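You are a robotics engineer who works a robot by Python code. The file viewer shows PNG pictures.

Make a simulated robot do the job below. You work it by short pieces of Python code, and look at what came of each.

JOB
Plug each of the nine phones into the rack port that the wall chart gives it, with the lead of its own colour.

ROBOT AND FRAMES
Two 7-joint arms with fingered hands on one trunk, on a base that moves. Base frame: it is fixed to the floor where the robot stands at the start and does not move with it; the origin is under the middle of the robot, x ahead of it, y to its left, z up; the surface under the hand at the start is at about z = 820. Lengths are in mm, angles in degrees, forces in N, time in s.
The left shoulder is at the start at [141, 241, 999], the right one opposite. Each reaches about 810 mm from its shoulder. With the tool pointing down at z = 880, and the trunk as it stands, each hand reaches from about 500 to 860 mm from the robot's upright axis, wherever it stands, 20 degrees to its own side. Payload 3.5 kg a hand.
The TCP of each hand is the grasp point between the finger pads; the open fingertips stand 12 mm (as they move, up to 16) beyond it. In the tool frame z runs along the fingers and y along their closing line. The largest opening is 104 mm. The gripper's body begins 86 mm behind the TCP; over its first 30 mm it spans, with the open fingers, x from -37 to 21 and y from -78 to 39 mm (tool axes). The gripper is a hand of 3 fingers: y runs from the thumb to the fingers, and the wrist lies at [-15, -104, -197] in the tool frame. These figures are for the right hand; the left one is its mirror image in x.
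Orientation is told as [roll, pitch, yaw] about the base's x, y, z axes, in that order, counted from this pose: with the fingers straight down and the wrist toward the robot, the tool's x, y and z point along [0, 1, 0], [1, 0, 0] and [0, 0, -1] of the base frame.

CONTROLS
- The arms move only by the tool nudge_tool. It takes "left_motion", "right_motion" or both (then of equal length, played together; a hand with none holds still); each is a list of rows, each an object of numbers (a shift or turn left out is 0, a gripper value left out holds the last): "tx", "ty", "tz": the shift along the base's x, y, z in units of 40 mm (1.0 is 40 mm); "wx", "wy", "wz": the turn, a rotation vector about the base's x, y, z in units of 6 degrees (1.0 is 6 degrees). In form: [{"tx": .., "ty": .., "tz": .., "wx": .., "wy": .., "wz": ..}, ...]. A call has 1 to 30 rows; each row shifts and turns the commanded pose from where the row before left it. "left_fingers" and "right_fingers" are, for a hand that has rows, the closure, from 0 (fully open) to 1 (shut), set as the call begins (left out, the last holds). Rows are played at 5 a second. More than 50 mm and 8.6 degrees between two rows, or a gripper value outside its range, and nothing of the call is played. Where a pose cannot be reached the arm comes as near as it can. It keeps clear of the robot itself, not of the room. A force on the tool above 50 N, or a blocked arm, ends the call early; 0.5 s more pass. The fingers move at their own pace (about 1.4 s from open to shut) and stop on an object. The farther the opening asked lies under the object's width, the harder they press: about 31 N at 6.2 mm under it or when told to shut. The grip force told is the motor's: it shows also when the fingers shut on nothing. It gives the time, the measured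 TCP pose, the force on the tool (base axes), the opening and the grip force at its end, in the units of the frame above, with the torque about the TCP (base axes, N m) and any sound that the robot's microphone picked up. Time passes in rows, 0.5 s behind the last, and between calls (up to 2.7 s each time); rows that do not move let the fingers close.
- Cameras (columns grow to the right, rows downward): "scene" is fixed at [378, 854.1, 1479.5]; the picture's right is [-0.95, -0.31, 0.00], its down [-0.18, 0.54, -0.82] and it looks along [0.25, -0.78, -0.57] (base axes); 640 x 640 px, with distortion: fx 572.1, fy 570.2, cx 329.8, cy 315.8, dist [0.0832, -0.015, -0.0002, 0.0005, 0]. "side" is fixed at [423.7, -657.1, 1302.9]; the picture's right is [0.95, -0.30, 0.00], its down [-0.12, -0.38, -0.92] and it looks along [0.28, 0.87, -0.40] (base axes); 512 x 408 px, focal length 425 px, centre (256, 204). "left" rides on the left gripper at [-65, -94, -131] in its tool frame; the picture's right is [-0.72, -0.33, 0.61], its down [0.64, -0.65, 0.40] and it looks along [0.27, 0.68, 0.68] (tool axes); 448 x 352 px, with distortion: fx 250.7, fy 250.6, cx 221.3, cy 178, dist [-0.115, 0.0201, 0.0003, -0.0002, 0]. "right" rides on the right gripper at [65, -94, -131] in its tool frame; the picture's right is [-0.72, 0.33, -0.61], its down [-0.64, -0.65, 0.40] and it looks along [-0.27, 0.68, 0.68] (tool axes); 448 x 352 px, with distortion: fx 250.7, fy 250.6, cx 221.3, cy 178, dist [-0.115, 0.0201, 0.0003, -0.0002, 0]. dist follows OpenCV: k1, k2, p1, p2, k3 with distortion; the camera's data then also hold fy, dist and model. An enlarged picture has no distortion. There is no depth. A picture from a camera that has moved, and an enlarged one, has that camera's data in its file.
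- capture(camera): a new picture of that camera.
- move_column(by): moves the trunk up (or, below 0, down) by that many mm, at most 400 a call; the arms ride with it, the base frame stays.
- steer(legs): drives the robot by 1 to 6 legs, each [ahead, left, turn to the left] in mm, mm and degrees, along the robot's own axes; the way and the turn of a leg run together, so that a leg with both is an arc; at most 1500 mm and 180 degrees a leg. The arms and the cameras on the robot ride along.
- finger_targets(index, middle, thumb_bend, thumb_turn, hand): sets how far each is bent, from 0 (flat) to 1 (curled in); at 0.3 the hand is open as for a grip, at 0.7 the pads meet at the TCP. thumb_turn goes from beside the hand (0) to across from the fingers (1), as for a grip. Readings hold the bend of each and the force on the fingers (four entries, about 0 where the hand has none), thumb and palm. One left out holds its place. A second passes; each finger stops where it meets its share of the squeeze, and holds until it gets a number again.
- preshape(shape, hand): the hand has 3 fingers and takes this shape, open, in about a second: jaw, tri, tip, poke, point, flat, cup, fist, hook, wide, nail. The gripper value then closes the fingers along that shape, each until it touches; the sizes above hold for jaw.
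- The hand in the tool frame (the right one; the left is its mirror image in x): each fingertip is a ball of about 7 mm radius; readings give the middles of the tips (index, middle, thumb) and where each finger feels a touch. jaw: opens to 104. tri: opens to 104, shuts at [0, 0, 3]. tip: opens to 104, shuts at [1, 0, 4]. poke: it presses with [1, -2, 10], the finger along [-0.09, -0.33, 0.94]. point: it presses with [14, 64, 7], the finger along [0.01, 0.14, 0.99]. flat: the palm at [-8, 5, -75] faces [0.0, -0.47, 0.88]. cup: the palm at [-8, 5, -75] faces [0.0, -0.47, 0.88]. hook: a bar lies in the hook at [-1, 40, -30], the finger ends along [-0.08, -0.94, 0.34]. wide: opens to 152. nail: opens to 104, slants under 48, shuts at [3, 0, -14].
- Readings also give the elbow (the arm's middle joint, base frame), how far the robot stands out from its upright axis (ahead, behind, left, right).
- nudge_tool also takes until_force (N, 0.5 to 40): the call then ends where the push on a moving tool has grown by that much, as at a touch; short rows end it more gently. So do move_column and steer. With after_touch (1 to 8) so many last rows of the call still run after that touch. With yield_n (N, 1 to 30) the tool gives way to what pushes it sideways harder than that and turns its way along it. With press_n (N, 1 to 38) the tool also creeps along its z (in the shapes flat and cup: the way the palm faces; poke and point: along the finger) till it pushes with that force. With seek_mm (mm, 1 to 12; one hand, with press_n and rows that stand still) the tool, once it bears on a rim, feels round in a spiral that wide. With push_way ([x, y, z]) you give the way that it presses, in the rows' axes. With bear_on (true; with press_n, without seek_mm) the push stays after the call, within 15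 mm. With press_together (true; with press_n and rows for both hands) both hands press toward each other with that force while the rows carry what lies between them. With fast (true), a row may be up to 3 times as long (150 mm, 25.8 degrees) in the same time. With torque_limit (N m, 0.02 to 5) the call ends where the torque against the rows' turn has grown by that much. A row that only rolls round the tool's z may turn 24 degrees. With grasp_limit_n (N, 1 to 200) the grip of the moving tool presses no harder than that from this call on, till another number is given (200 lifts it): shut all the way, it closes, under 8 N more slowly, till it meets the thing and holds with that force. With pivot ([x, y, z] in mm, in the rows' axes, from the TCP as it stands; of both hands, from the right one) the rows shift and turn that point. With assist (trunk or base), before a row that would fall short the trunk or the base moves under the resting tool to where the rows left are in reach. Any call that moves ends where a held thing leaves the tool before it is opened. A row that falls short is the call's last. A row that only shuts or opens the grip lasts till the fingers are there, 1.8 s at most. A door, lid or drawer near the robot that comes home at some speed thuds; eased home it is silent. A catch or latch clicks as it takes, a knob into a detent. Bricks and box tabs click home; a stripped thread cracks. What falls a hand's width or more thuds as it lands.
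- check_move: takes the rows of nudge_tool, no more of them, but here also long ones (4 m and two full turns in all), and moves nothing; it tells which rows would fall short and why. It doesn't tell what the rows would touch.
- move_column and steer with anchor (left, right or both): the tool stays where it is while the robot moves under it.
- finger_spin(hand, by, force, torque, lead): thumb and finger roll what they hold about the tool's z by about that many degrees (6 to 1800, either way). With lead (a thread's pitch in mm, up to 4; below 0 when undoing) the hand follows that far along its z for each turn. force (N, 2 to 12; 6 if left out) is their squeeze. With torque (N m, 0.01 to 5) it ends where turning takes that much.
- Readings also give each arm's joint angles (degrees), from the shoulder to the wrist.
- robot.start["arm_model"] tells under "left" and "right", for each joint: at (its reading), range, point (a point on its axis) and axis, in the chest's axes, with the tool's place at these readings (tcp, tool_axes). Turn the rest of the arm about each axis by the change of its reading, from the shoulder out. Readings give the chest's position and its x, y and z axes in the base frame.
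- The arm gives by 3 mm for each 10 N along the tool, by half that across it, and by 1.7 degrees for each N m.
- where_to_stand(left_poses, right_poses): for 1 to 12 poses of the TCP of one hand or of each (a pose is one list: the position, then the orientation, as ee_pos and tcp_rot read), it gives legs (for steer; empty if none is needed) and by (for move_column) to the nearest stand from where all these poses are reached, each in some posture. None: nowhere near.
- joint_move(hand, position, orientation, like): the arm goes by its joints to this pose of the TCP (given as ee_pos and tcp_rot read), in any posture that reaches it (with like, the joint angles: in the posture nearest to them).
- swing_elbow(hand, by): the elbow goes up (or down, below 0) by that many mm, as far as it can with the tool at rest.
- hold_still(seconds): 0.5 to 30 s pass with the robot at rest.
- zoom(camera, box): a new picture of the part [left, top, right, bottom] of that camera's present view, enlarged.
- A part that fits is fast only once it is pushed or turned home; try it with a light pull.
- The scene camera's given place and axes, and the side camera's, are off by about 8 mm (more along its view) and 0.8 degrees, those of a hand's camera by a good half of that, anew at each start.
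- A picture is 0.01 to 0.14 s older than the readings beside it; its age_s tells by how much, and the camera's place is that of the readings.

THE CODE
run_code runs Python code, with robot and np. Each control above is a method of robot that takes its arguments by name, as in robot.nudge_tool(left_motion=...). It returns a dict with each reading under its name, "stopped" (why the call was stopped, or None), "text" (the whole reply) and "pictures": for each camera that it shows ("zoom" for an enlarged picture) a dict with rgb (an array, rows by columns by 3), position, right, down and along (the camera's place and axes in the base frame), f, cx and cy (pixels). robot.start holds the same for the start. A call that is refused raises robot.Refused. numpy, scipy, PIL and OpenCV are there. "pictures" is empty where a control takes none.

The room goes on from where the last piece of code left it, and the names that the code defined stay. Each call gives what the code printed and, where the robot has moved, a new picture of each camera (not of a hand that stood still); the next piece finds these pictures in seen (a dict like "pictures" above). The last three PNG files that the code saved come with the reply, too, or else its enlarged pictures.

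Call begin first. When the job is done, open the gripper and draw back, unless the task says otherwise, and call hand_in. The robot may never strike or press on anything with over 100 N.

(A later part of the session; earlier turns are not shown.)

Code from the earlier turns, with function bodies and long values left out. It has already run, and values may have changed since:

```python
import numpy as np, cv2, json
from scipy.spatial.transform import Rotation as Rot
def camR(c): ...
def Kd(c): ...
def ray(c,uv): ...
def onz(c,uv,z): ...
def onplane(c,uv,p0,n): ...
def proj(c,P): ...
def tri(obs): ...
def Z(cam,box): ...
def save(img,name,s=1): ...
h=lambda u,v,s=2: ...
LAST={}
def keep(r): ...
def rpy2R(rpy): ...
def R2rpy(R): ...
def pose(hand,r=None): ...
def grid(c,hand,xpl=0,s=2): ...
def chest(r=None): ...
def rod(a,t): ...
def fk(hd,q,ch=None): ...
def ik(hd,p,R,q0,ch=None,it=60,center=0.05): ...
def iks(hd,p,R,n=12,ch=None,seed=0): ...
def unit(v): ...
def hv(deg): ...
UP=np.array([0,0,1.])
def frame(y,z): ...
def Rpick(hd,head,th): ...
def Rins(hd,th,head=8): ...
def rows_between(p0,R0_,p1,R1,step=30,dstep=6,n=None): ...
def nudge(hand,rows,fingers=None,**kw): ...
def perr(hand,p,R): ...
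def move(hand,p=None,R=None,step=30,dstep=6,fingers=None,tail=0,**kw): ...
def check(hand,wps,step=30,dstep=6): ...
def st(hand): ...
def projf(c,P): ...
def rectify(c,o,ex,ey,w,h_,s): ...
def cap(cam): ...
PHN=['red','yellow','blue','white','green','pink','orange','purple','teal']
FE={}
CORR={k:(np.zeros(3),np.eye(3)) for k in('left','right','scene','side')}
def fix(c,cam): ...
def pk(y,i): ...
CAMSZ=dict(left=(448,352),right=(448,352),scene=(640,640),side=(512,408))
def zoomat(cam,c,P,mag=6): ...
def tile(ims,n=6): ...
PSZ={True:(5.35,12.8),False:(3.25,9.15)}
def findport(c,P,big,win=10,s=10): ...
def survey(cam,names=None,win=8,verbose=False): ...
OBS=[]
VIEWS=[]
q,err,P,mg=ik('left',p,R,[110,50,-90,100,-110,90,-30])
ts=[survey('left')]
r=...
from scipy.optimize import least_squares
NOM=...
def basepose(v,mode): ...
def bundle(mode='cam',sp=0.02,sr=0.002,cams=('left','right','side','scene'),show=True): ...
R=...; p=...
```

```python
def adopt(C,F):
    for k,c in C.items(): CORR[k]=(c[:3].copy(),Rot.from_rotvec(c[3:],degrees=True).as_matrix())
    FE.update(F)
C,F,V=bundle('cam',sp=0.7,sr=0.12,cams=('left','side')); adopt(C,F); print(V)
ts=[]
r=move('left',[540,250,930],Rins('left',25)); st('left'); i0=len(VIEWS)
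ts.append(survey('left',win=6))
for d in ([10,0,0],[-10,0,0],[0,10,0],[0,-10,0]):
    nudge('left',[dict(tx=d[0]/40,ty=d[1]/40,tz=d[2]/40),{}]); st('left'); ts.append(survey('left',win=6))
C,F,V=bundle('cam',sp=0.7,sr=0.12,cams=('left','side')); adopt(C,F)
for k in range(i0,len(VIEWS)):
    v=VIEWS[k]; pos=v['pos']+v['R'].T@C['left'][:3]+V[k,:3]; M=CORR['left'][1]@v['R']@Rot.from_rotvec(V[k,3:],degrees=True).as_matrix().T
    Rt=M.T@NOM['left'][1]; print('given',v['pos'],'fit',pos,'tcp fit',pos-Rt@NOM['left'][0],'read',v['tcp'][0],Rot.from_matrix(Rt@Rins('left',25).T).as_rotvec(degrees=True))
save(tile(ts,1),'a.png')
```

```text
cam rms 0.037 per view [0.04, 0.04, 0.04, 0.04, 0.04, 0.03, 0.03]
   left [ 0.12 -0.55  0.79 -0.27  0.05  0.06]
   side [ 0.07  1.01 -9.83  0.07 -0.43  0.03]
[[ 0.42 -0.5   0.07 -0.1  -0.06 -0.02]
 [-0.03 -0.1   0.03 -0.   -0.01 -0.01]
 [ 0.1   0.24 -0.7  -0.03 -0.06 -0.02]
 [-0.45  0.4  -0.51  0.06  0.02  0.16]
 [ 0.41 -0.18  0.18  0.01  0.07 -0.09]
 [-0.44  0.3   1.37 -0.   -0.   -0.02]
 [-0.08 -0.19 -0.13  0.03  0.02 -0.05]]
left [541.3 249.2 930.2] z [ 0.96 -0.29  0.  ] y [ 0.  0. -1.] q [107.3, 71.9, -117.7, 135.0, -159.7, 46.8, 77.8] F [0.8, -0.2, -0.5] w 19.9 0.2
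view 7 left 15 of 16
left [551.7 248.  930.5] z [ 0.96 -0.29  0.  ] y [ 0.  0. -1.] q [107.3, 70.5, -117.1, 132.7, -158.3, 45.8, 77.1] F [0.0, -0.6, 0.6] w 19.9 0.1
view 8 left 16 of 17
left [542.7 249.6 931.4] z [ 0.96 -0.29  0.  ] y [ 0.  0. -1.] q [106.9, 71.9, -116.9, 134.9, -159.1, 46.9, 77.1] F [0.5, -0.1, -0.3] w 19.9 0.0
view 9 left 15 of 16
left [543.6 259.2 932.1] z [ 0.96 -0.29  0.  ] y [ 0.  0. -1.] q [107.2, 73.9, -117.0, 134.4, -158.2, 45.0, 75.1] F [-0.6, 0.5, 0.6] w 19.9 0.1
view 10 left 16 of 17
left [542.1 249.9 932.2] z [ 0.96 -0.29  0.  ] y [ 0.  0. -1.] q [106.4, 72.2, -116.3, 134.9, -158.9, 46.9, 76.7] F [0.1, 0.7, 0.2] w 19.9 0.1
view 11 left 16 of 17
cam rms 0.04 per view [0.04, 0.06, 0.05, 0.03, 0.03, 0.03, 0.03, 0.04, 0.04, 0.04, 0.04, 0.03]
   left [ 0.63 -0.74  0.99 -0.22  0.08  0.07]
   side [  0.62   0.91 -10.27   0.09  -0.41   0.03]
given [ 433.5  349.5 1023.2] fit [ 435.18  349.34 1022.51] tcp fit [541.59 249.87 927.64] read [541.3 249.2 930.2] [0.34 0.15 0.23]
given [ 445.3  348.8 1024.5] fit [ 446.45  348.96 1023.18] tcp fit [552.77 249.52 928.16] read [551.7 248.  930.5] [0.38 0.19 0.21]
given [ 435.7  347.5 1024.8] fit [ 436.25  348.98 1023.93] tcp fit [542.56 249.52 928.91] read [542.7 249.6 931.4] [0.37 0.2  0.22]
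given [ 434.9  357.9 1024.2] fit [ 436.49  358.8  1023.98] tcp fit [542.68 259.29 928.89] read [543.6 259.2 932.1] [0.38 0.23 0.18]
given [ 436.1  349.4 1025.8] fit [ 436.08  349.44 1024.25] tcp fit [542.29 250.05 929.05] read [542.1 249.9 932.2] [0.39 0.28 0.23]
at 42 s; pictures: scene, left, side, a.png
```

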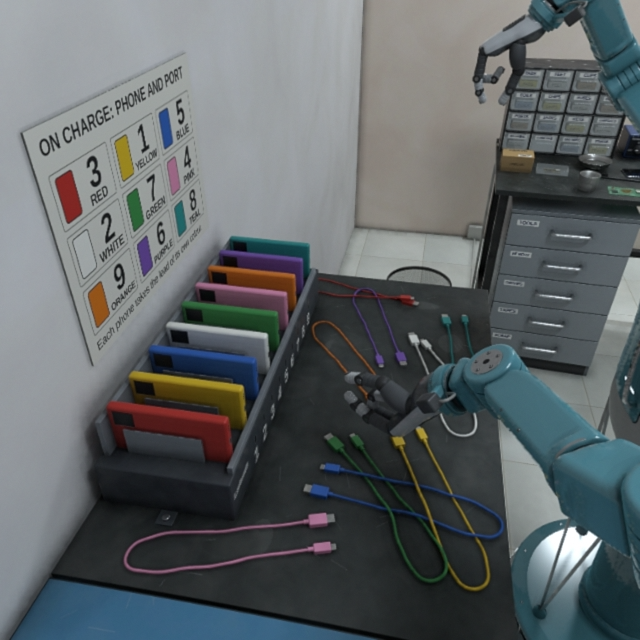

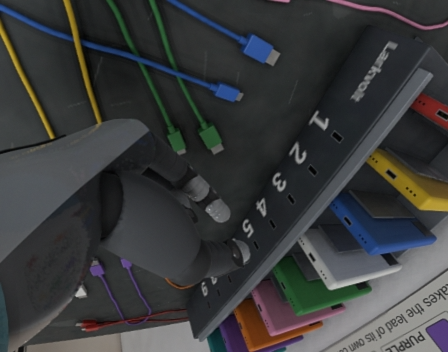

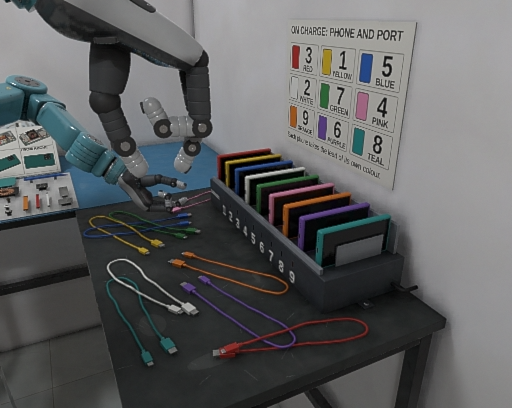

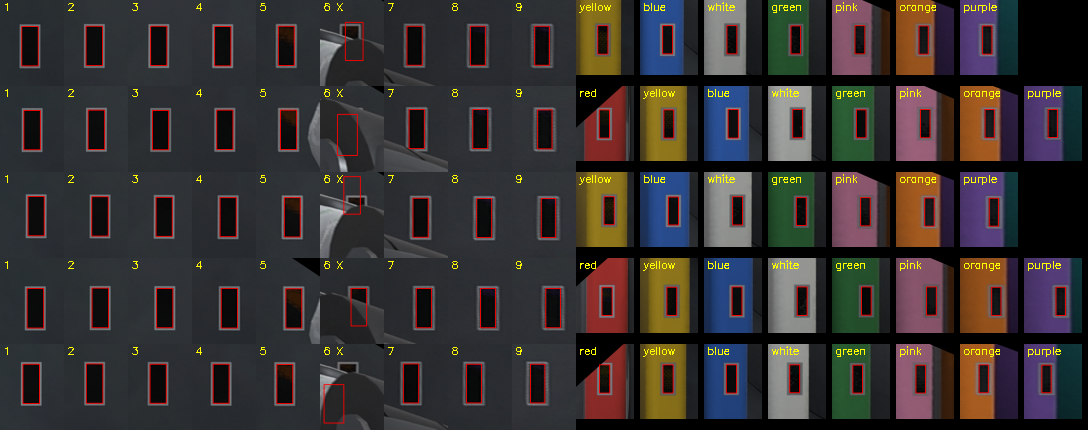

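```python
P=np.array([FE[str(i)] for i in range(1,10)]); d=unit(P[0]-P[-1]); print('dir',d,np.degrees(np.arctan2(d[1],d[0])))
HEAD=np.degrees(np.arctan2(d[1],d[0]))-90; A_=hv(HEAD); L_=hv(HEAD+90)
for n in FE: q=FE[n]-FE['9']; print(n,FE[n],np.array([q@A_,q@L_,q[2]]))
cs=cap('side')
save(Z('side',[105,125,205,195]),'a.png',2)
r=move('left',[520,200,900],Rpick('left',-60,70)); st('left')
save(cap('left'),'b.png',2)
```

```text
dir [-0.14  0.99  0.  ] 98.11478210352044
1 [659.66 329.39 867.78] [ -0.   351.02   0.64]
2 [665.83 285.95 867.69] [ -0.02 307.15   0.55]
3 [672.08 242.51 867.64] [  0.03 263.27   0.49]
4 [678.26 199.07 867.51] [  0.03 219.38   0.36]
5 [684.42 155.63 867.48] [ -0.01 175.51   0.34]
6 [690.61 112.14 867.39] [ -0.02 131.58   0.25]
7 [696.89  68.7  867.3 ] [ 0.06 87.69  0.15]
8 [703.01  25.31 867.27] [-0.01 43.87  0.13]
9 [709.2  -18.12 867.14] [0. 0. 0.]
red [660.49 393.88 929.73] [  9.93 414.75  62.59]
yellow [668.94 334.63 929.63] [  9.93 354.9   62.49]
blue [677.44 275.39 929.49] [  9.99 295.06  62.35]
white [685.92 216.14 929.34] [ 10.01 235.2   62.2 ]
green [694.34 156.91 929.27] [  9.99 175.38  62.12]
pink [702.79  97.65 929.17] [  9.99 115.52  62.03]
orange [711.21  38.46 929.05] [ 9.98 55.73 61.9 ]
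purple [719.61 -20.76 928.96] [ 9.93 -4.08 61.82]
teal [727.22 -81.71 930.  ] [  8.86 -65.5   62.86]
left [518.7 199.  898.7] z [ 0.17 -0.29 -0.94] y [0.87 0.5  0.  ] q [122.3, 50.9, -123.4, 129.6, -135.1, 68.4, -51.5] F [0.2, -0.1, -0.8] w 19.9 0.0
at 47 s; pictures: scene, left, side, a.png, b.png
```

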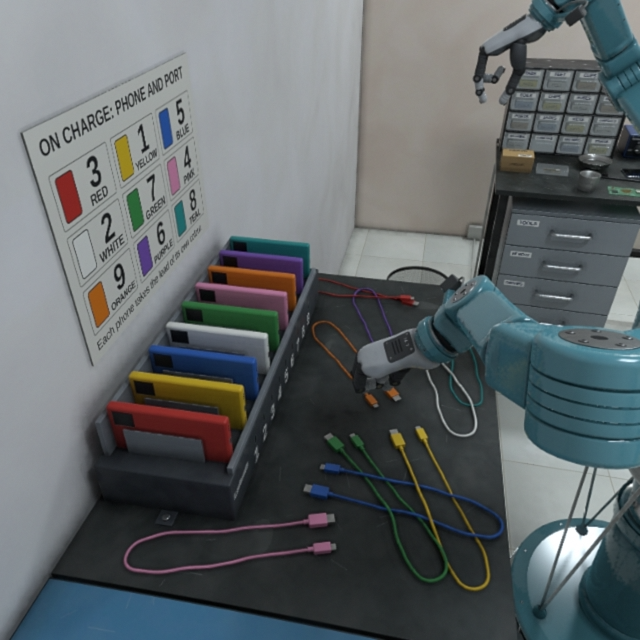

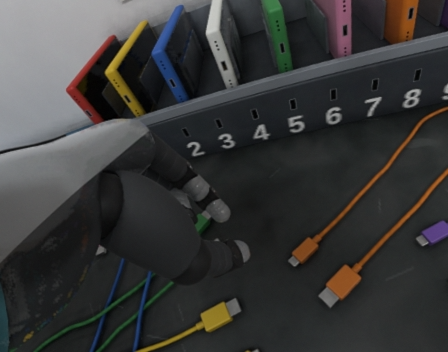

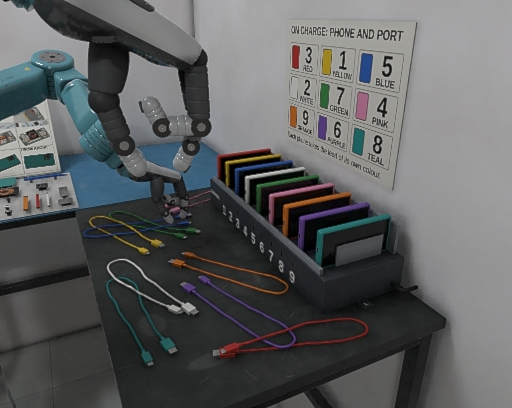

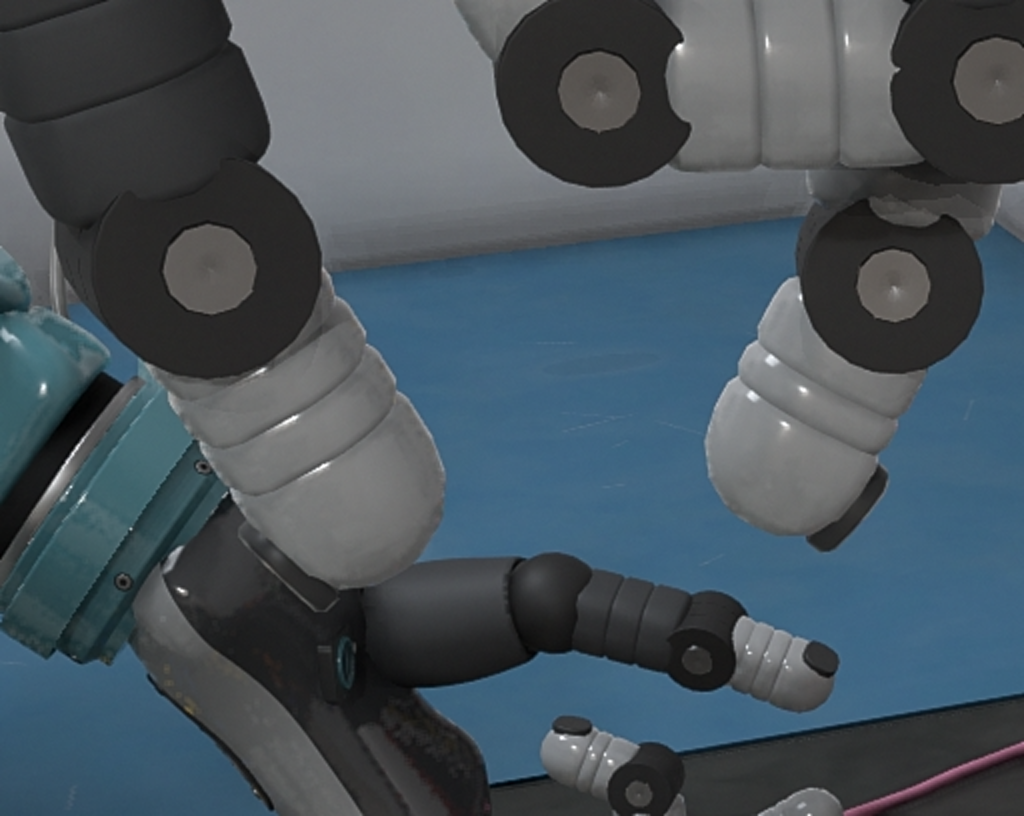

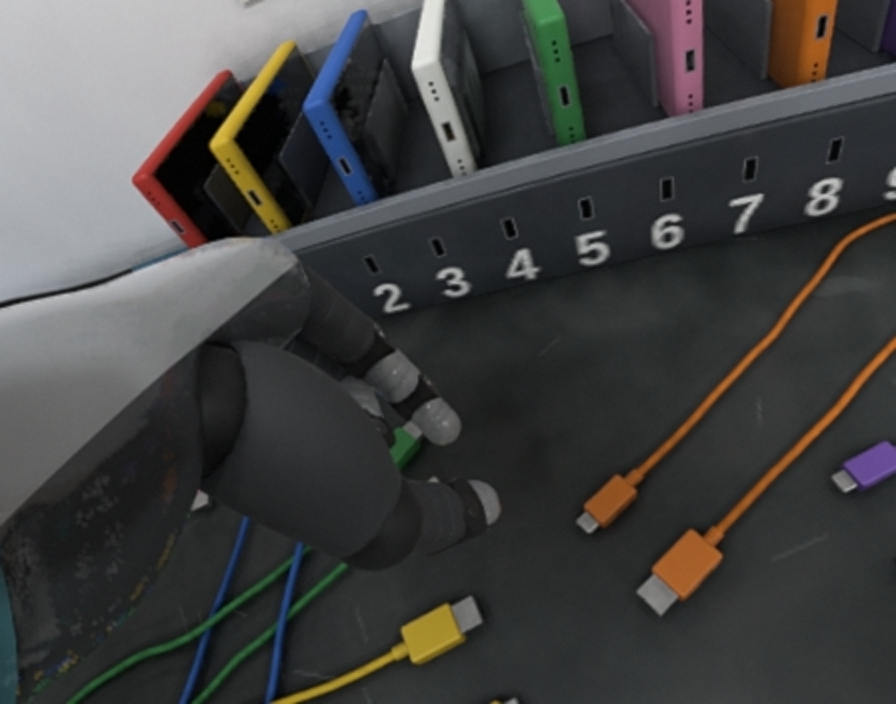

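```python
def structure(s):
    o=np.array(s[:3]); a=hv(s[3]); l=hv(s[3]+90); F={}
    for i in range(1,10): F[str(i)]=o+l*44*(5-i)
    for i,n in enumerate(PHN): F[n]=o+l*60*(4-i)+a*s[4]+UP*s[5]
    return F
SP=np.array([684.4,155.6,867.5,8.11,10,62.2])
def bundle2(sp=0.6,sr=0.1,cams=('left','right','side','scene')):
    names=list(FE); nv=len(VIEWS)
    vi=np.array([o[0] for o in OBS]); fi=np.array([names.index(o[1]) for o in OBS]); D=np.array([o[2] for o in OBS])
    ci=np.array([cams.index(v['cam']) for v in VIEWS]); nc=len(cams)
    Bp=np.array([v['pos'] for v in VIEWS]); BR=np.array([v['R'] for v in VIEWS])
    mv=np.array([1.0 if v['tcp'] is not None else 0.0 for v in VIEWS])[:,None]
    def un(x): return x[:6*nc].reshape(nc,6),x[6*nc:6*nc+6],x[6*nc+6:].reshape(nv,6)
    def res(x,full=True):
        C,s,V=un(x); dR=Rot.from_rotvec(C[:,3:],degrees=True).as_matrix(); F=structure(SP+s); F=np.array([F[n] for n in names])
        pos=Bp+np.einsum('vji,vj->vi',BR,C[ci,:3])+V[:,:3]*sp*mv
        M=dR[ci]@BR@Rot.from_rotvec(V[:,3:]*sr*mv,degrees=True).as_matrix().transpose(0,2,1)
        Q=np.einsum('oij,oj->oi',M[vi],F[fi]-pos[vi]); e=Q-D*np.sum(Q*D,1)[:,None]
        if not full: return e
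        return np.r_[(e/0.05).ravel(),(C/np.array([5,5,5,.6,.6,.6])).ravel(),V.ravel()]
    s=least_squares(res,np.zeros(6*nc+6+6*nv),loss='soft_l1',f_scale=2.0)
    C,ds,V=un(s.x); e=np.linalg.norm(res(s.x,False),axis=1)
    print('rms',np.sqrt((e**2).mean()).round(3),[round(float(np.sqrt((e[vi==k]**2).mean())),2) for k in range(nv) if (vi==k).any()],'S',SP+ds)
    for k,c in enumerate(cams): print('  ',c,C[k])
    return dict(zip(cams,C)),SP+ds,V
FE.update(structure(SP)); survey('side',win=6); survey('left',win=6)
C,SP,V=bundle2(); adopt(C,structure(SP)); HEAD=SP[3]; A_=hv(HEAD); L_=hv(HEAD+90)
def locate(cam,nmax=7,win=5,near=None,verbose=False):
    """pose of a hand camera from the ports; gives function that corrects pictures taken at this pose"""
    c=cap(cam); cf=fix(c,cam); W,H=CAMSZ[cam]; cand=[]
    for nm,P in FE.items():
        d=P-cf['position']; 
        if np.dot(unit(d),A_)<0.15 or (camR(cf)@d)[2]<=0.3*np.linalg.norm(d): continue
        u,v=projf(cf,P)
        if 12<u<W-12 and 12<v<H-12 and nm not in USED: cand.append((np.linalg.norm(P-(cf['position'] if near is None else near)),nm))
    ob=[];zs=[]
    for _,nm in sorted(cand):
        if len(ob)>=nmax: break
        P=FE[nm]; z=None
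        for zz in zs:
            u,v=projf(zz,P); m=zz['f']/np.linalg.norm(P-cf['position'])*(win+6)
            if m<u<W-m and m<v<H-m: z=zz
        if z is None:
            z=zoomat(cam,cf,P,4 if np.linalg.norm(P-cf['position'])>200 else 3)
            if z is None: continue
            z=fix(z,cam); zs.append(z)
        Q,sc,im,sz=findport(z,P,nm.isdigit(),win); w,h_=PSZ[nm.isdigit()]
        if Q is not None and sc>0.2 and abs(sz[0]-w)<0.8 and abs(sz[1]-h_)<0.7: ob.append((nm,unit(camR(z)@(Q-z['position']))))
    p0=cf['position']; M0=camR(cf); x=np.zeros(6); e=np.zeros(1)
    if ob:
        F=np.array([FE[o[0]] for o in ob]); D=np.array([o[1] for o in ob])
        def res(x):
            Q=(F-p0-x[:3])@(Rot.from_rotvec(x[3:],degrees=True).as_matrix()@M0).T
            return np.r_[((Q-D*np.sum(Q*D,1)[:,None])/0.06).ravel(),x[:3]/0.8,x[3:]/0.12]
        s=least_squares(res,x,loss='soft_l1',f_scale=2.); x=s.x; e=s.fun[:-6]*0.06
    if verbose: print('locate',cam,[o[0] for o in ob],x,'max res',np.abs(e).max().round(2))
    pos=p0+x[:3]; M=Rot.from_rotvec(x[3:],degrees=True).as_matrix()@M0
    def ap(z):
        d=dict(z); d['position']=pos; d['right'],d['down'],d['along']=M; return d
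    return ap,ap(c)
USED=set()
ap,c1=locate('left',verbose=True)
v1=ap(zoomat('left',c1,[502,140,824],5)); v1c=ap(zoomat('left',c1,[529,170,824],5))
r=move('left',[470,230,890],Rpick('left',-20,75)); st('left')
ap,c2=locate('left',verbose=True)
v2=ap(zoomat('left',c2,[502,140,824],5)); v2c=ap(zoomat('left',c2,[529,170,824],5))
save(tile([v1['rgb'],v1c['rgb']],2),'a.png',1.5); save(tile([v2['rgb'],v2c['rgb']],2),'b.png',1.5)
```

```text
view 12 side 14 of 18
view 13 left 14 of 15
rms 0.048 [0.04, 0.09, 0.04, 0.03, 0.03, 0.03, 0.03, 0.04, 0.05, 0.04, 0.04, 0.03, 0.08, 0.04] S [684.46 155.26 867.63   8.17  10.    61.98]
   left [ 0.09 -0.91  0.14 -0.15  0.05  0.15]
   right [ 0. -0. -0.  0.  0. -0.]
   side [  1.63  -0.96 -13.1    0.19  -0.38   0.06]
   scene [-0. -0. -0.  0. -0. -0.]
locate left ['green', 'white', 'pink', 'blue', '5', '4', '6'] [-0.12  0.33 -0.05  0.06  0.09  0.  ] max res 0.02
left [469.7 231.2 890.6] z [ 0.25 -0.09 -0.97] y [ 0.34  0.94 -0.01] q [117.2, 39.5, -117.9, 129.9, -116.8, 99.5, -14.0] F [0.3, 0.2, -0.7] w 19.9 0.1
locate left ['4', '3', '2', '1', 'red'] [-0.11 -0.04  0.32  0.06 -0.01  0.12] max res 0.02
at 49 s; pictures: scene, left, side, a.png, b.png
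```

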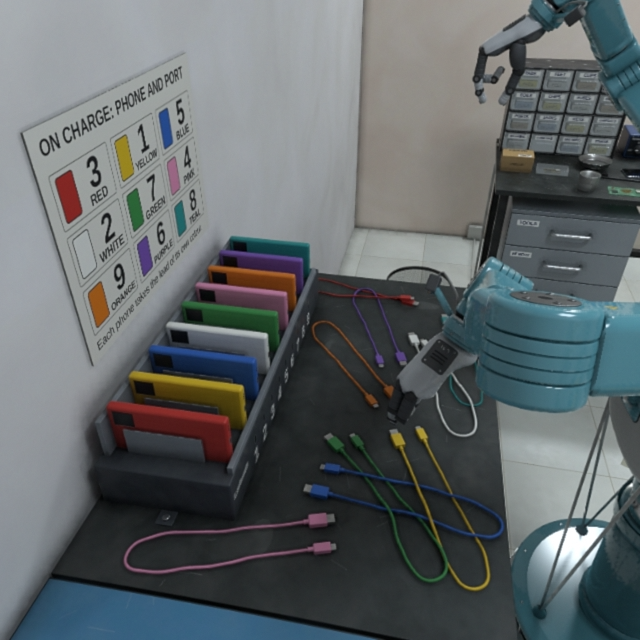

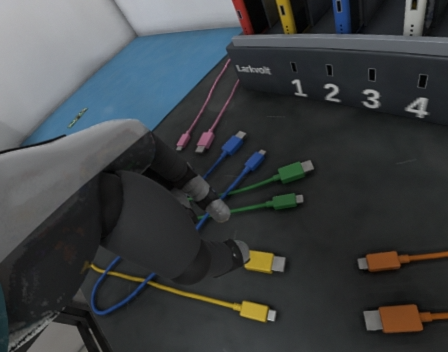

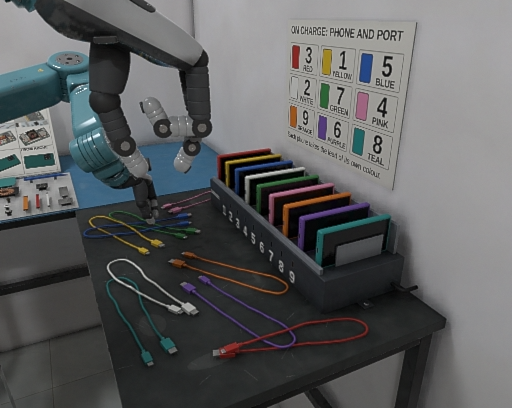

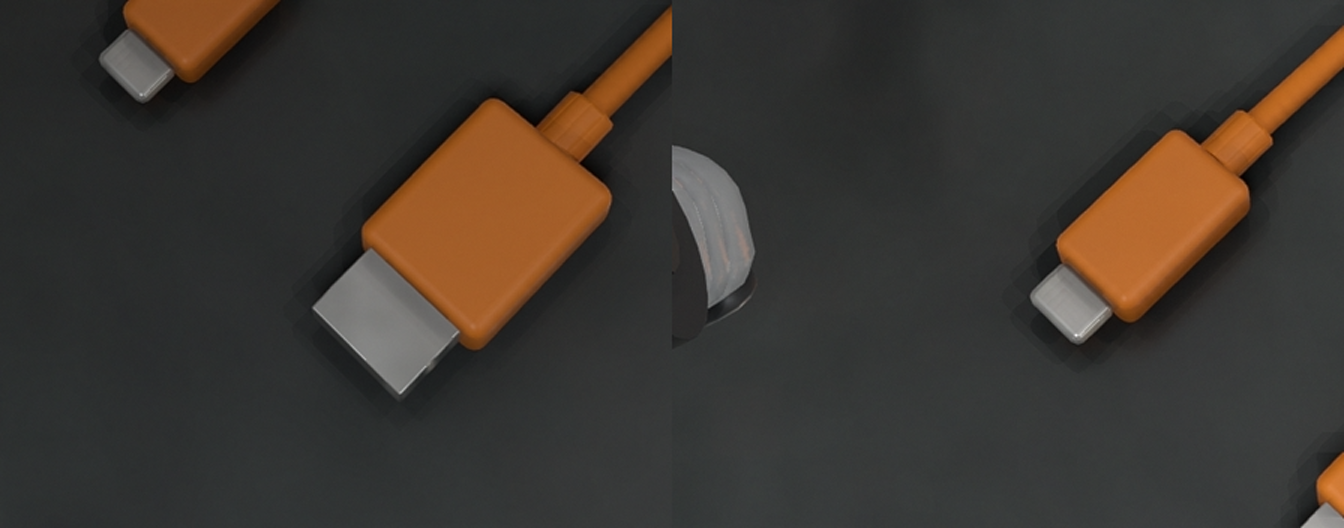

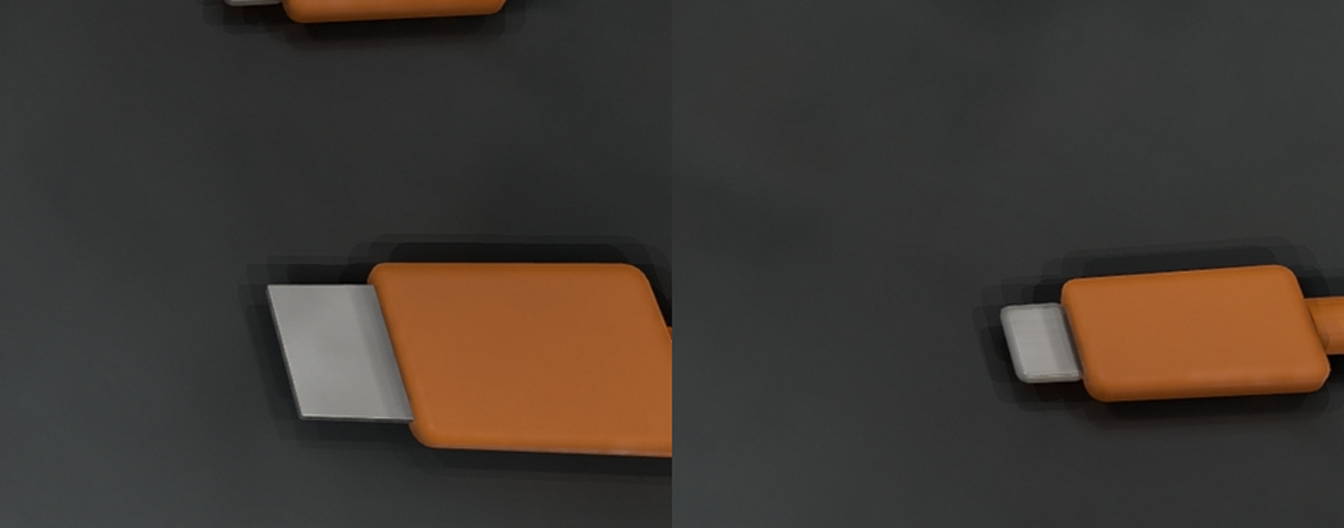

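```python
g=lambda u,v:h(u,v,1.5)
cs_=[tri([(v1,g(*a)),(v2,g(*b))]) for a,b in [((313,308),(268,285)),((399,395),(302,416)),((371,248),(374,286)),((459,332),(412,419))]]
for c in cs_: print(c)
P=[c[0] for c in cs_]; print('w',np.linalg.norm(P[0]-P[1]),np.linalg.norm(P[2]-P[3]),'l',np.linalg.norm(P[0]-P[2]),np.linalg.norm(P[1]-P[3]))
# plug frame: origin = middle of the body's front face, x to the tip, y across the width, z through the thickness
DIM={'A':dict(L=24,W=16,H=8,r=1.5,l=9,w=12,h=4.5,rm=0.2),'C':dict(L=20,W=12,H=6.5,r=1.5,l=6,w=8.3,h=2.5,rm=1.0)}
def rbox_sil(c,o,R,lo,hi,r,n=160):
    """3D points on the outline of a rounded box as seen from camera c, with outward 3D normals"""
    lo=np.array(lo)+r;hi=np.array(hi)-r
    K=np.array([[x,y,z] for x in(lo[0],hi[0]) for y in(lo[1],hi[1]) for z in(lo[2],hi[2])])
    cp=R.T@(np.array(c['position'])-o); uv=projf(c,o+K@R.T).astype(np.float32)
    idx=cv2.convexHull(uv,returnPoints=False)[:,0]; cen=K.mean(0); P=[];N=[]
    for i in range(len(idx)):
        a,b=K[idx[i]],K[idx[(i+1)%len(idx)]]; nn=unit(np.cross(b-a,a-cp))
        if nn@(a-cen)<0: nn=-nn
        m=max(1,int(np.linalg.norm(b-a)/0.6))
        for t in (np.arange(m)+.5)/m: P.append(a+(b-a)*t+nn*r);N.append(nn)
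    return np.array(P),np.array(N)
def hits(cp,P,lo,hi,eps=0.15):
    lo=np.array(lo)+eps;hi=np.array(hi)-eps; d=cp-P; d=d/np.linalg.norm(d,axis=1)[:,None]; d[np.abs(d)<1e-9]=1e-9
    t0=(lo-P)/d;t1=(hi-P)/d; tn=np.minimum(t0,t1).max(1);tf=np.maximum(t0,t1).min(1)
    return (tf>tn)&(tf>0)
def boxes(D): return ([-D['L'],-D['W']/2,-D['H']/2],[0,D['W']/2,D['H']/2]),([-1.0,-D['w']/2,-D['h']/2],[D['l'],D['w']/2,D['h']/2])
def outline(c,o,R,D):
    B,M=boxes(D); cp=R.T@(np.array(c['position'])-o)
    Pb,Nb=rbox_sil(c,o,R,*B,D['r']); Pm,Nm=rbox_sil(c,o,R,*M,D['rm'])
    kb=~hits(cp,Pb,*M)&~hits(cp,Pb,[-D['L']-7,-2.7,-2.7],[-D['L'],2.7,2.7]); km=(Pm[:,0]>0.2)&~hits(cp,Pm,*B,eps=0.4)
    return np.vstack([Pb[kb],Pm[km]]),np.vstack([Nb[kb],Nm[km]]),np.r_[np.zeros(kb.sum()),np.ones(km.sum())]
def draw(c,o,R,D,s=1.5,col=(255,0,255),img=None):
    if img is None: img=cv2.resize(c['rgb'],None,fx=s,fy=s,interpolation=cv2.INTER_CUBIC).copy()
    P,N,k=outline(c,o,R,D); uv=(projf(c,o+P@R.T)+.5)*s-.5
    for (u,v),kk in zip(uv,k): cv2.circle(img,(int(round(u*4)),int(round(v*4))),5,(0,255,255) if kk else col,-1,cv2.LINE_AA,2)
    return img
def Rflat(head): a=hv(head); return np.array([a,np.cross(UP,a),UP]).T
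ax=unit(P[0]+P[1]-P[2]-P[3]); hdA=np.degrees(np.arctan2(ax[1],ax[0])); oA=(P[2]+P[3])/2-UP*2.25; print(hdA,oA)
save(tile([draw(v1,oA,Rflat(hdA),DIM['A']),draw(v2,oA,Rflat(hdA),DIM['A'])],2),'a.png')
```

```text
(array([495.38, 141.32, 825.15]), [0.050247632665251125, 0.05024763266522393])
(array([486.96, 132.84, 825.92]), [0.026451933751250156, 0.026451933751302597])
(array([502.53, 134.4 , 825.28]), [0.009362370500925218, 0.009362370500832162])
(array([494.02, 126.02, 826.28]), [0.020591686235391347, 0.020591686235344506])
w 11.972163439628407 11.981454495670034 l 9.953902694743539 9.8251562776294
135.97418412720648 [498.28 130.21 823.53]
at 49 s; pictures: a.png
```

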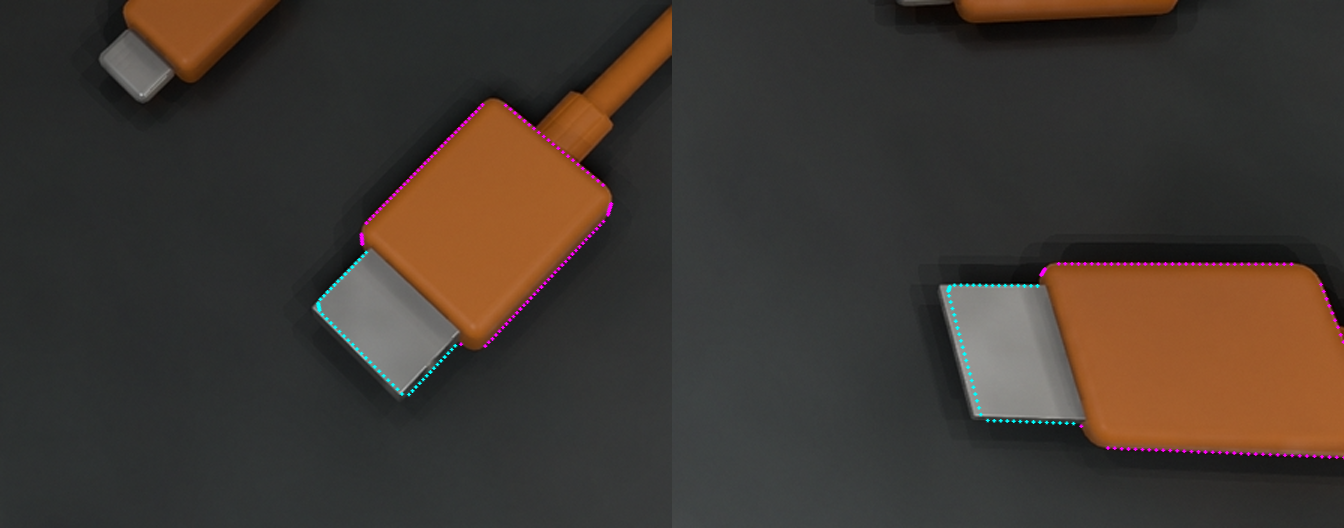

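```python
DIM['A']['l']=10; ZT=819.5
HUE=dict(red=0,orange=25,yellow=50,green=130,teal=180,blue=222,purple=268,pink=328)
def colmap(rgb,col):
    x=cv2.GaussianBlur(rgb.astype(np.float32)/255,(0,0),0.7); hsv=cv2.cvtColor(x,cv2.COLOR_RGB2HSV); H,S_,V=hsv[...,0],hsv[...,1],hsv[...,2]
    if col=='white': return np.clip((V-0.42)/0.2,0,1)*np.clip((0.25-S_)/0.1,0,1)
    dh=np.abs((H-HUE[col]+180)%360-180); tol=dict(red=13,orange=14,yellow=14,green=28,teal=20,blue=20,purple=22,pink=20)[col]
    s0=0.2 if col=='pink' else 0.3
    return np.clip((tol+4-dh)/8,0,1)*np.clip((S_-s0)/0.15,0,1)*np.clip((V-0.09)/0.08,0,1)
def samp(im,uv):
    return cv2.remap(im,uv[...,0].astype(np.float32),uv[...,1].astype(np.float32),cv2.INTER_LINEAR,borderMode=cv2.BORDER_REPLICATE)
def prep(c,col):
    if c.get('_col')!=col:
        c['_col']=col; c['_m']=colmap(c['rgb'],col).astype(np.float32); c['_g']=np.sqrt(cv2.GaussianBlur(c['rgb'].astype(np.float32),(0,0),0.8)+6)
    return c
def edges(c,o,R,D,col,rng,balls=None):
    prep(c,col); P,N,k=outline(c,o,R,D); Pw=o+P@R.T; uv=projf(c,Pw); n=projf(c,Pw+0.2*N@R.T)-uv; n/=np.linalg.norm(n,axis=1)[:,None]
    s=c['f']/((o-c['position'])@c['along']); H,W=c['rgb'].shape[:2]
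    ok=(uv[:,0]>4)&(uv[:,0]<W-5)&(uv[:,1]>4)&(uv[:,1]<H-5)
    if balls is not None:
        d=Pw-c['position']; dist=np.linalg.norm(d,axis=1); d=d/dist[:,None]
        for b,rad in balls:
            v=b-c['position']; tt=d@v; off=np.linalg.norm(v-tt[:,None]*d,axis=1)
            ok&=~((off<rad)&((tt<dist+2)|(k==1)|(col=='white')))
    stp=min(0.5,0.1*s); m=int(np.ceil((rng*s+3)/stp)); t=np.arange(-m,m+1)*stp
    Q=uv[:,None,:]+t[None,:,None]*n[:,None,:]; G=samp(c['_g'],Q); M=samp(c['_m'],Q)
    dG=np.gradient(G,axis=1)/stp; mag=np.linalg.norm(dG,axis=2); off=max(1,int(round(max(1.5,0.35*s)/stp)))
    Mi=np.roll(M,off,1);Mo=np.roll(M,-off,1)
    Gi=np.roll(G,off,1); grey=np.clip(1.6-(Gi.max(2)-Gi.min(2))/1.2,0,1)
    wb=np.clip(Mi-Mo,0,1); wm=grey*np.where(dG.sum(2)<0,1,0.5)
    resp=np.where(k[:,None]==0,wb*np.minimum(mag,1.5+0.1*mag),wm*np.minimum(mag,0.8+0.15*mag))*np.exp(-0.5*(t/(rng*s))**2)
    resp[:,:off+1]=0;resp[:,-off-1:]=0
    j=resp.argmax(1); best=resp[np.arange(len(j)),j]
    for i in range(len(j)):
        a=max(j[i]-off,0); j[i]=a+np.argmax(mag[i,a:j[i]+off+1])
    ok&=best>0.2
    return P[ok],uv[ok]+t[j[ok]][:,None]*n[ok],n[ok],s,k[ok],len(P)
def fitplug(views,o,R,kind,col,sig=(3,3,3,10,10,10),rngs=(2.5,1.5,1.0,0.6,0.4),balls=None,D=None,pivot=None):
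    D=D or DIM[kind]; o0=np.array(o,float);R0_=R.copy(); x=np.zeros(6); sig=np.array(sig,float)
    pv=np.array([-D['L']/2,0,0]) if pivot is None else np.array(pivot,float)
    def un(x):
        Rn=R0_@Rot.from_rotvec(x[3:],degrees=True).as_matrix(); return o0+R0_@(pv+x[:3])-Rn@pv,Rn
    for rng in rngs:
        o,R=un(x); E=[edges(c,o,R,D,col,rng,balls) for c in views]
        def res(x):
            o,R=un(x); out=[]
            for c,(P,q,n,s,k,_) in zip(views,E):
                if len(P): out.append(np.sum((projf(c,o+P@R.T)-q)*n,1)/s/np.hypot(max(0.12,rng*0.3),0.4/s))
            return np.concatenate(out+[np.zeros(0)])
        def full(x):
            r=res(x); return np.r_[np.sign(r)*np.sqrt(np.log1p(r*r))*0.6,x/sig]
        x=least_squares(full,x).x
    o,R=un(x); info=[]
    for c,(P,q,n,s,k,N) in zip(views,E):
        e=np.abs(np.sum((projf(c,o+P@R.T)-q)*n,1)/s) if len(P) else np.zeros(0); info.append('%d+%d/%d'%(((e<0.25)&(k==0)).sum(),((e<0.25)&(k==1)).sum(),N))
    return o,R,info
def hpr(R): 
    a=R[:,0]; return np.array([np.degrees(np.arctan2(a[1],a[0])),np.degrees(np.arcsin(a[2])),np.degrees(np.arctan2(R[2,1],R[2,2]))])
oA,RA,info=fitplug([v1,v2],oA,Rflat(hdA),'A','orange'); print(oA,hpr(RA),info)
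Pt=tri([(v1c,g(1053-672,317)),(v2c,g(1010-672,343))]);Pb=tri([(v1c,g(1086-672,289)),(v2c,g(1071-672,341))]);Pe=tri([(v1c,g(1215-672,160)),(v2c,g(1312-672,325))]);print(Pt,Pb,Pe)
ax=unit(Pt[0]-Pe[0]); hc=np.degrees(np.arctan2(ax[1],ax[0])); oC=Pb[0].copy(); oC[2]=ZT+3.3
for L,W,H,l in [(22,12,6.5,6.5),(22,12,7,6.5),(22,12,6,6.5),(21,12,6.5,6.5),(23,12,6.5,6.5),(22,12.5,6.5,6.5),(22,12,6.5,6),(22,12,6.5,7)]:
    D=dict(DIM['C'],L=L,W=W,H=H,l=l); o,R,info=fitplug([v1c,v2c],oC,Rflat(hc),'C','orange',D=D); print(L,W,H,l,o,hpr(R),info)
DIM['C'].update(L=22,l=6.5); oC,RC,info=fitplug([v1c,v2c],oC,Rflat(hc),'C','orange')
save(tile([draw(v1,oA,RA,DIM['A']),draw(v2,oA,RA,DIM['A']),draw(v1c,oC,RC,DIM['C']),draw(v2c,oC,RC,DIM['C'])],2),'a.png')
```

```text
[498.5  130.06 823.99] [136.19   1.89   1.15] ['98+25/163', '79+40/163']
(array([520.61, 162.85, 827.19]), [0.0206965502980873, 0.020696550298173792]) (array([527.02, 159.75, 819.09]), [0.08466835551223174, 0.08466835551221304]) (array([541.09, 143.51, 826.31]), [0.07681737559139619, 0.07681737559145818])
22 12 6.5 6.5 [525.52 158.82 824.94] [136.25   0.53   3.12] ['78+27/117', '78+29/117']
22 12 7 6.5 [525.82 158.93 823.99] [136.13   0.33   0.79] ['80+27/119', '80+28/119']
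22 12 6 6.5 [525.19 158.71 825.95] [136.3    0.27   3.12] ['63+27/117', '77+28/117']
21 12 6.5 6.5 [525.45 158.78 825.21] [135.64  -1.24   2.78] ['66+27/115', '65+29/114']
23 12 6.5 6.5 [525.   158.74 826.29] [138.63   8.15   4.82] ['76+26/122', '71+23/121']
22 12.5 6.5 6.5 [526.2  159.06 822.78] [135.95  -0.19  -8.78] ['75+28/117', '78+28/117']
22 12 6.5 6 [525.18 159.09 825.1 ] [134.86  -3.82   1.51] ['76+27/115', '70+27/114']
22 12 6.5 7 [525.42 158.5  825.94] [137.71   5.32   3.24] ['76+29/120', '77+22/119']
at 49 s; pictures: a.png
```

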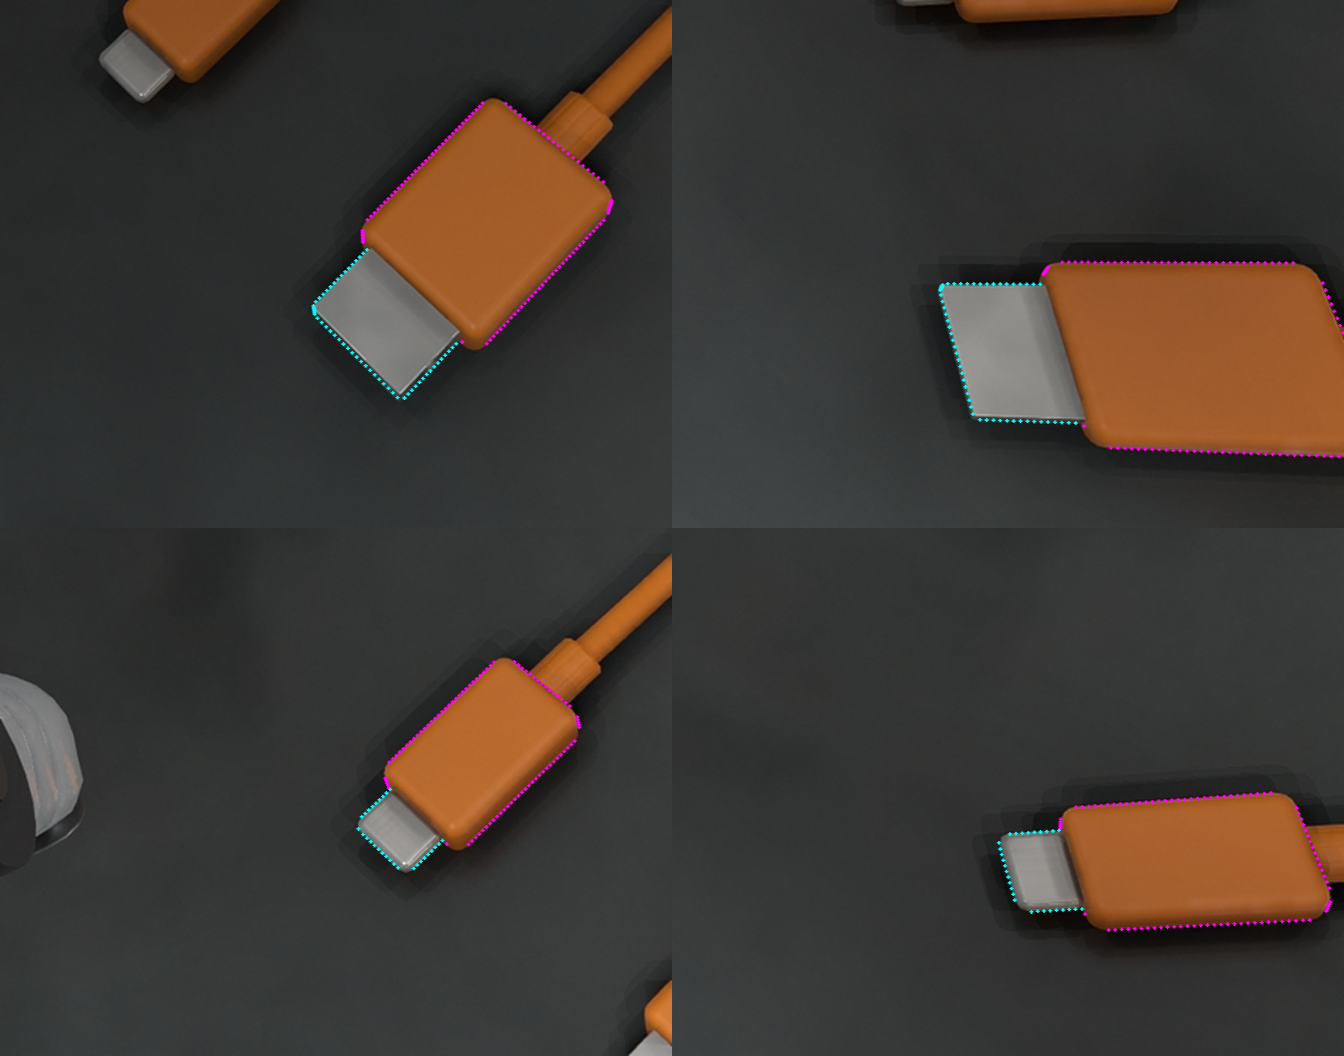

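```python
DIM['C']['H']=7; ZT=820.0
HE={}
def handeye(cam):
    vs=[v for v in VIEWS if v['cam']==cam]
    t=np.mean([v['tcp'][1].T@(v['pos']-v['tcp'][0]) for v in vs],0); M=Rot.from_matrix([v['R']@v['tcp'][1] for v in vs]).mean().as_matrix()
    HE[cam]=(t+M.T@CORR[cam][0],CORR[cam][1]@M); print(cam,t,HE[cam][0])
handeye('left')
def toolpose(c,cam='left'):
    t,M=HE[cam]; R=camR(c).T@M; return np.array(c['position'])-R@t,R
def tips(c,cam='left'):
    p,R=toolpose(c,cam); return p+np.array(LAST[cam+'_fingertips'])@R.T
def drawtips(img,z,c,s=1.5,cam='left'):
    T=tips(c,cam)
    for b,rad in((T[0],6.6),(T[2],7.8)):
        u,v=(projf(z,b)+.5)*s-.5; cv2.circle(img,(int(u),int(v)),int(s*z['f']*rad/((b-z['position'])@z['along'])),(0,255,0),1,cv2.LINE_AA)
    return img
def opn(w): return 1-w/104
gp=oA+RA@np.array([-13,0,0]); R=Rpick('left',136,90); p=gp+UP*(7+25)
wps=[([520,170,930],Rpick('left',20,90)),([510,140,900],Rpick('left',80,90)),(p,R)]
print(check('left',wps))
```

```text
left [ -65.36  -93.62 -130.56] [ -65.96  -92.96 -130.78]
every row is in reach
left fingertips at the last pose, as now bent (base frame): [[496.0, 107.0, 852.0], [517.0, 116.0, 902.0], [521.0, 133.0, 852.0]]
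at 49 s; pictures: scene, side
```

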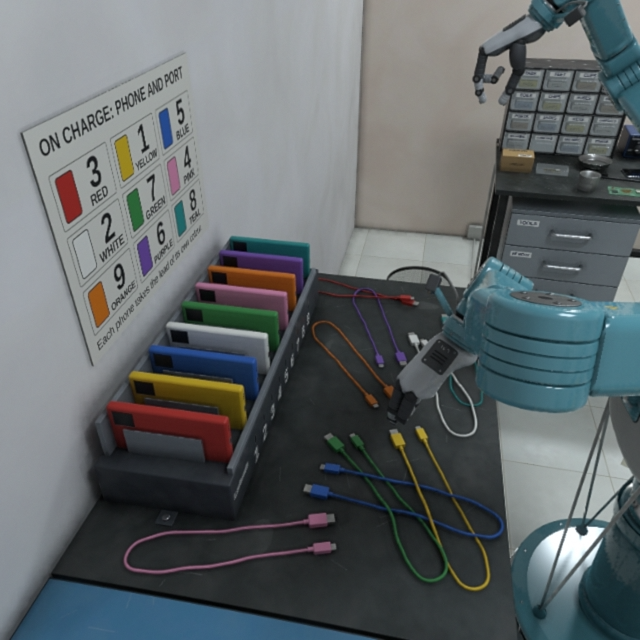

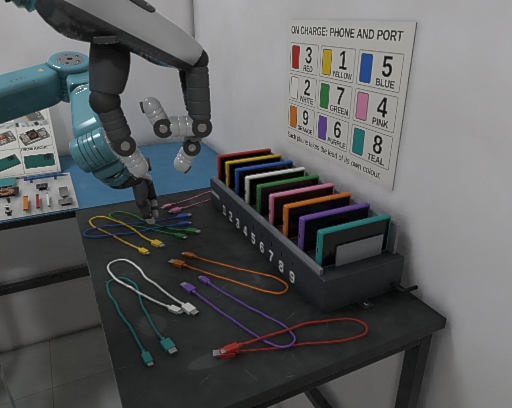

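```python
def path(hand,wps,step=30,dstep=6,fingers=None,**kw):
    p0,Rc=pose(hand); rows=[]
    for p,R in wps:
        rows+=rows_between(p0,Rc,p,R,step,dstep); p0,Rc=np.array(p,float),R
    while rows:
        r=nudge(hand,rows[:30],fingers,**kw); rows=rows[30:]
        if r['stopped']: break
    e,w=perr(hand,p0,Rc)
    if not r['stopped'] and (np.linalg.norm(e)>4 or np.linalg.norm(w)>2): print('SHORT',e,w)
    return r
path('left',wps,fingers=opn(27)); st('left')
c=fix(cap('left'),'left'); z=fix(zoomat('left',c,gp+UP*12,3),'left')
o,R_,info=fitplug([z],oA,RA,'A','orange',sig=(3,3,.3,1,1,5),balls=[(b,8.5) for b in tips(c)]); print(o,hpr(R_),info, toolpose(c)[0], LAST['left_fingertips'])
cs=fix(cap('side'),'side'); zs=fix(zoomat('side',cs,gp+UP*15,6),'side')
save(tile([drawtips(draw(z,o,R_,DIM['A']),z,c),drawtips(draw(zs,o,R_,DIM['A']),zs,c)],2),'a.png')
```

```text
left [508.3 120.8 856.8] z [-0.  0. -1.] y [-0.69 -0.72  0.  ] q [108.2, 24.0, -116.5, 69.9, -37.0, 75.6, 76.3] F [-0.2, -0.6, -0.1] w 26.3 0.0
[498.41 130.1  824.29] [134.59   2.4    1.94] ['62+45/161'] [508.17 119.89 856.02] [[0.1, 20.1, 4.6], [9.1, -2.7, -47.2], [-0.8, -21.8, 3.1]]
at 55 s; pictures: scene, left, side, a.png
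```

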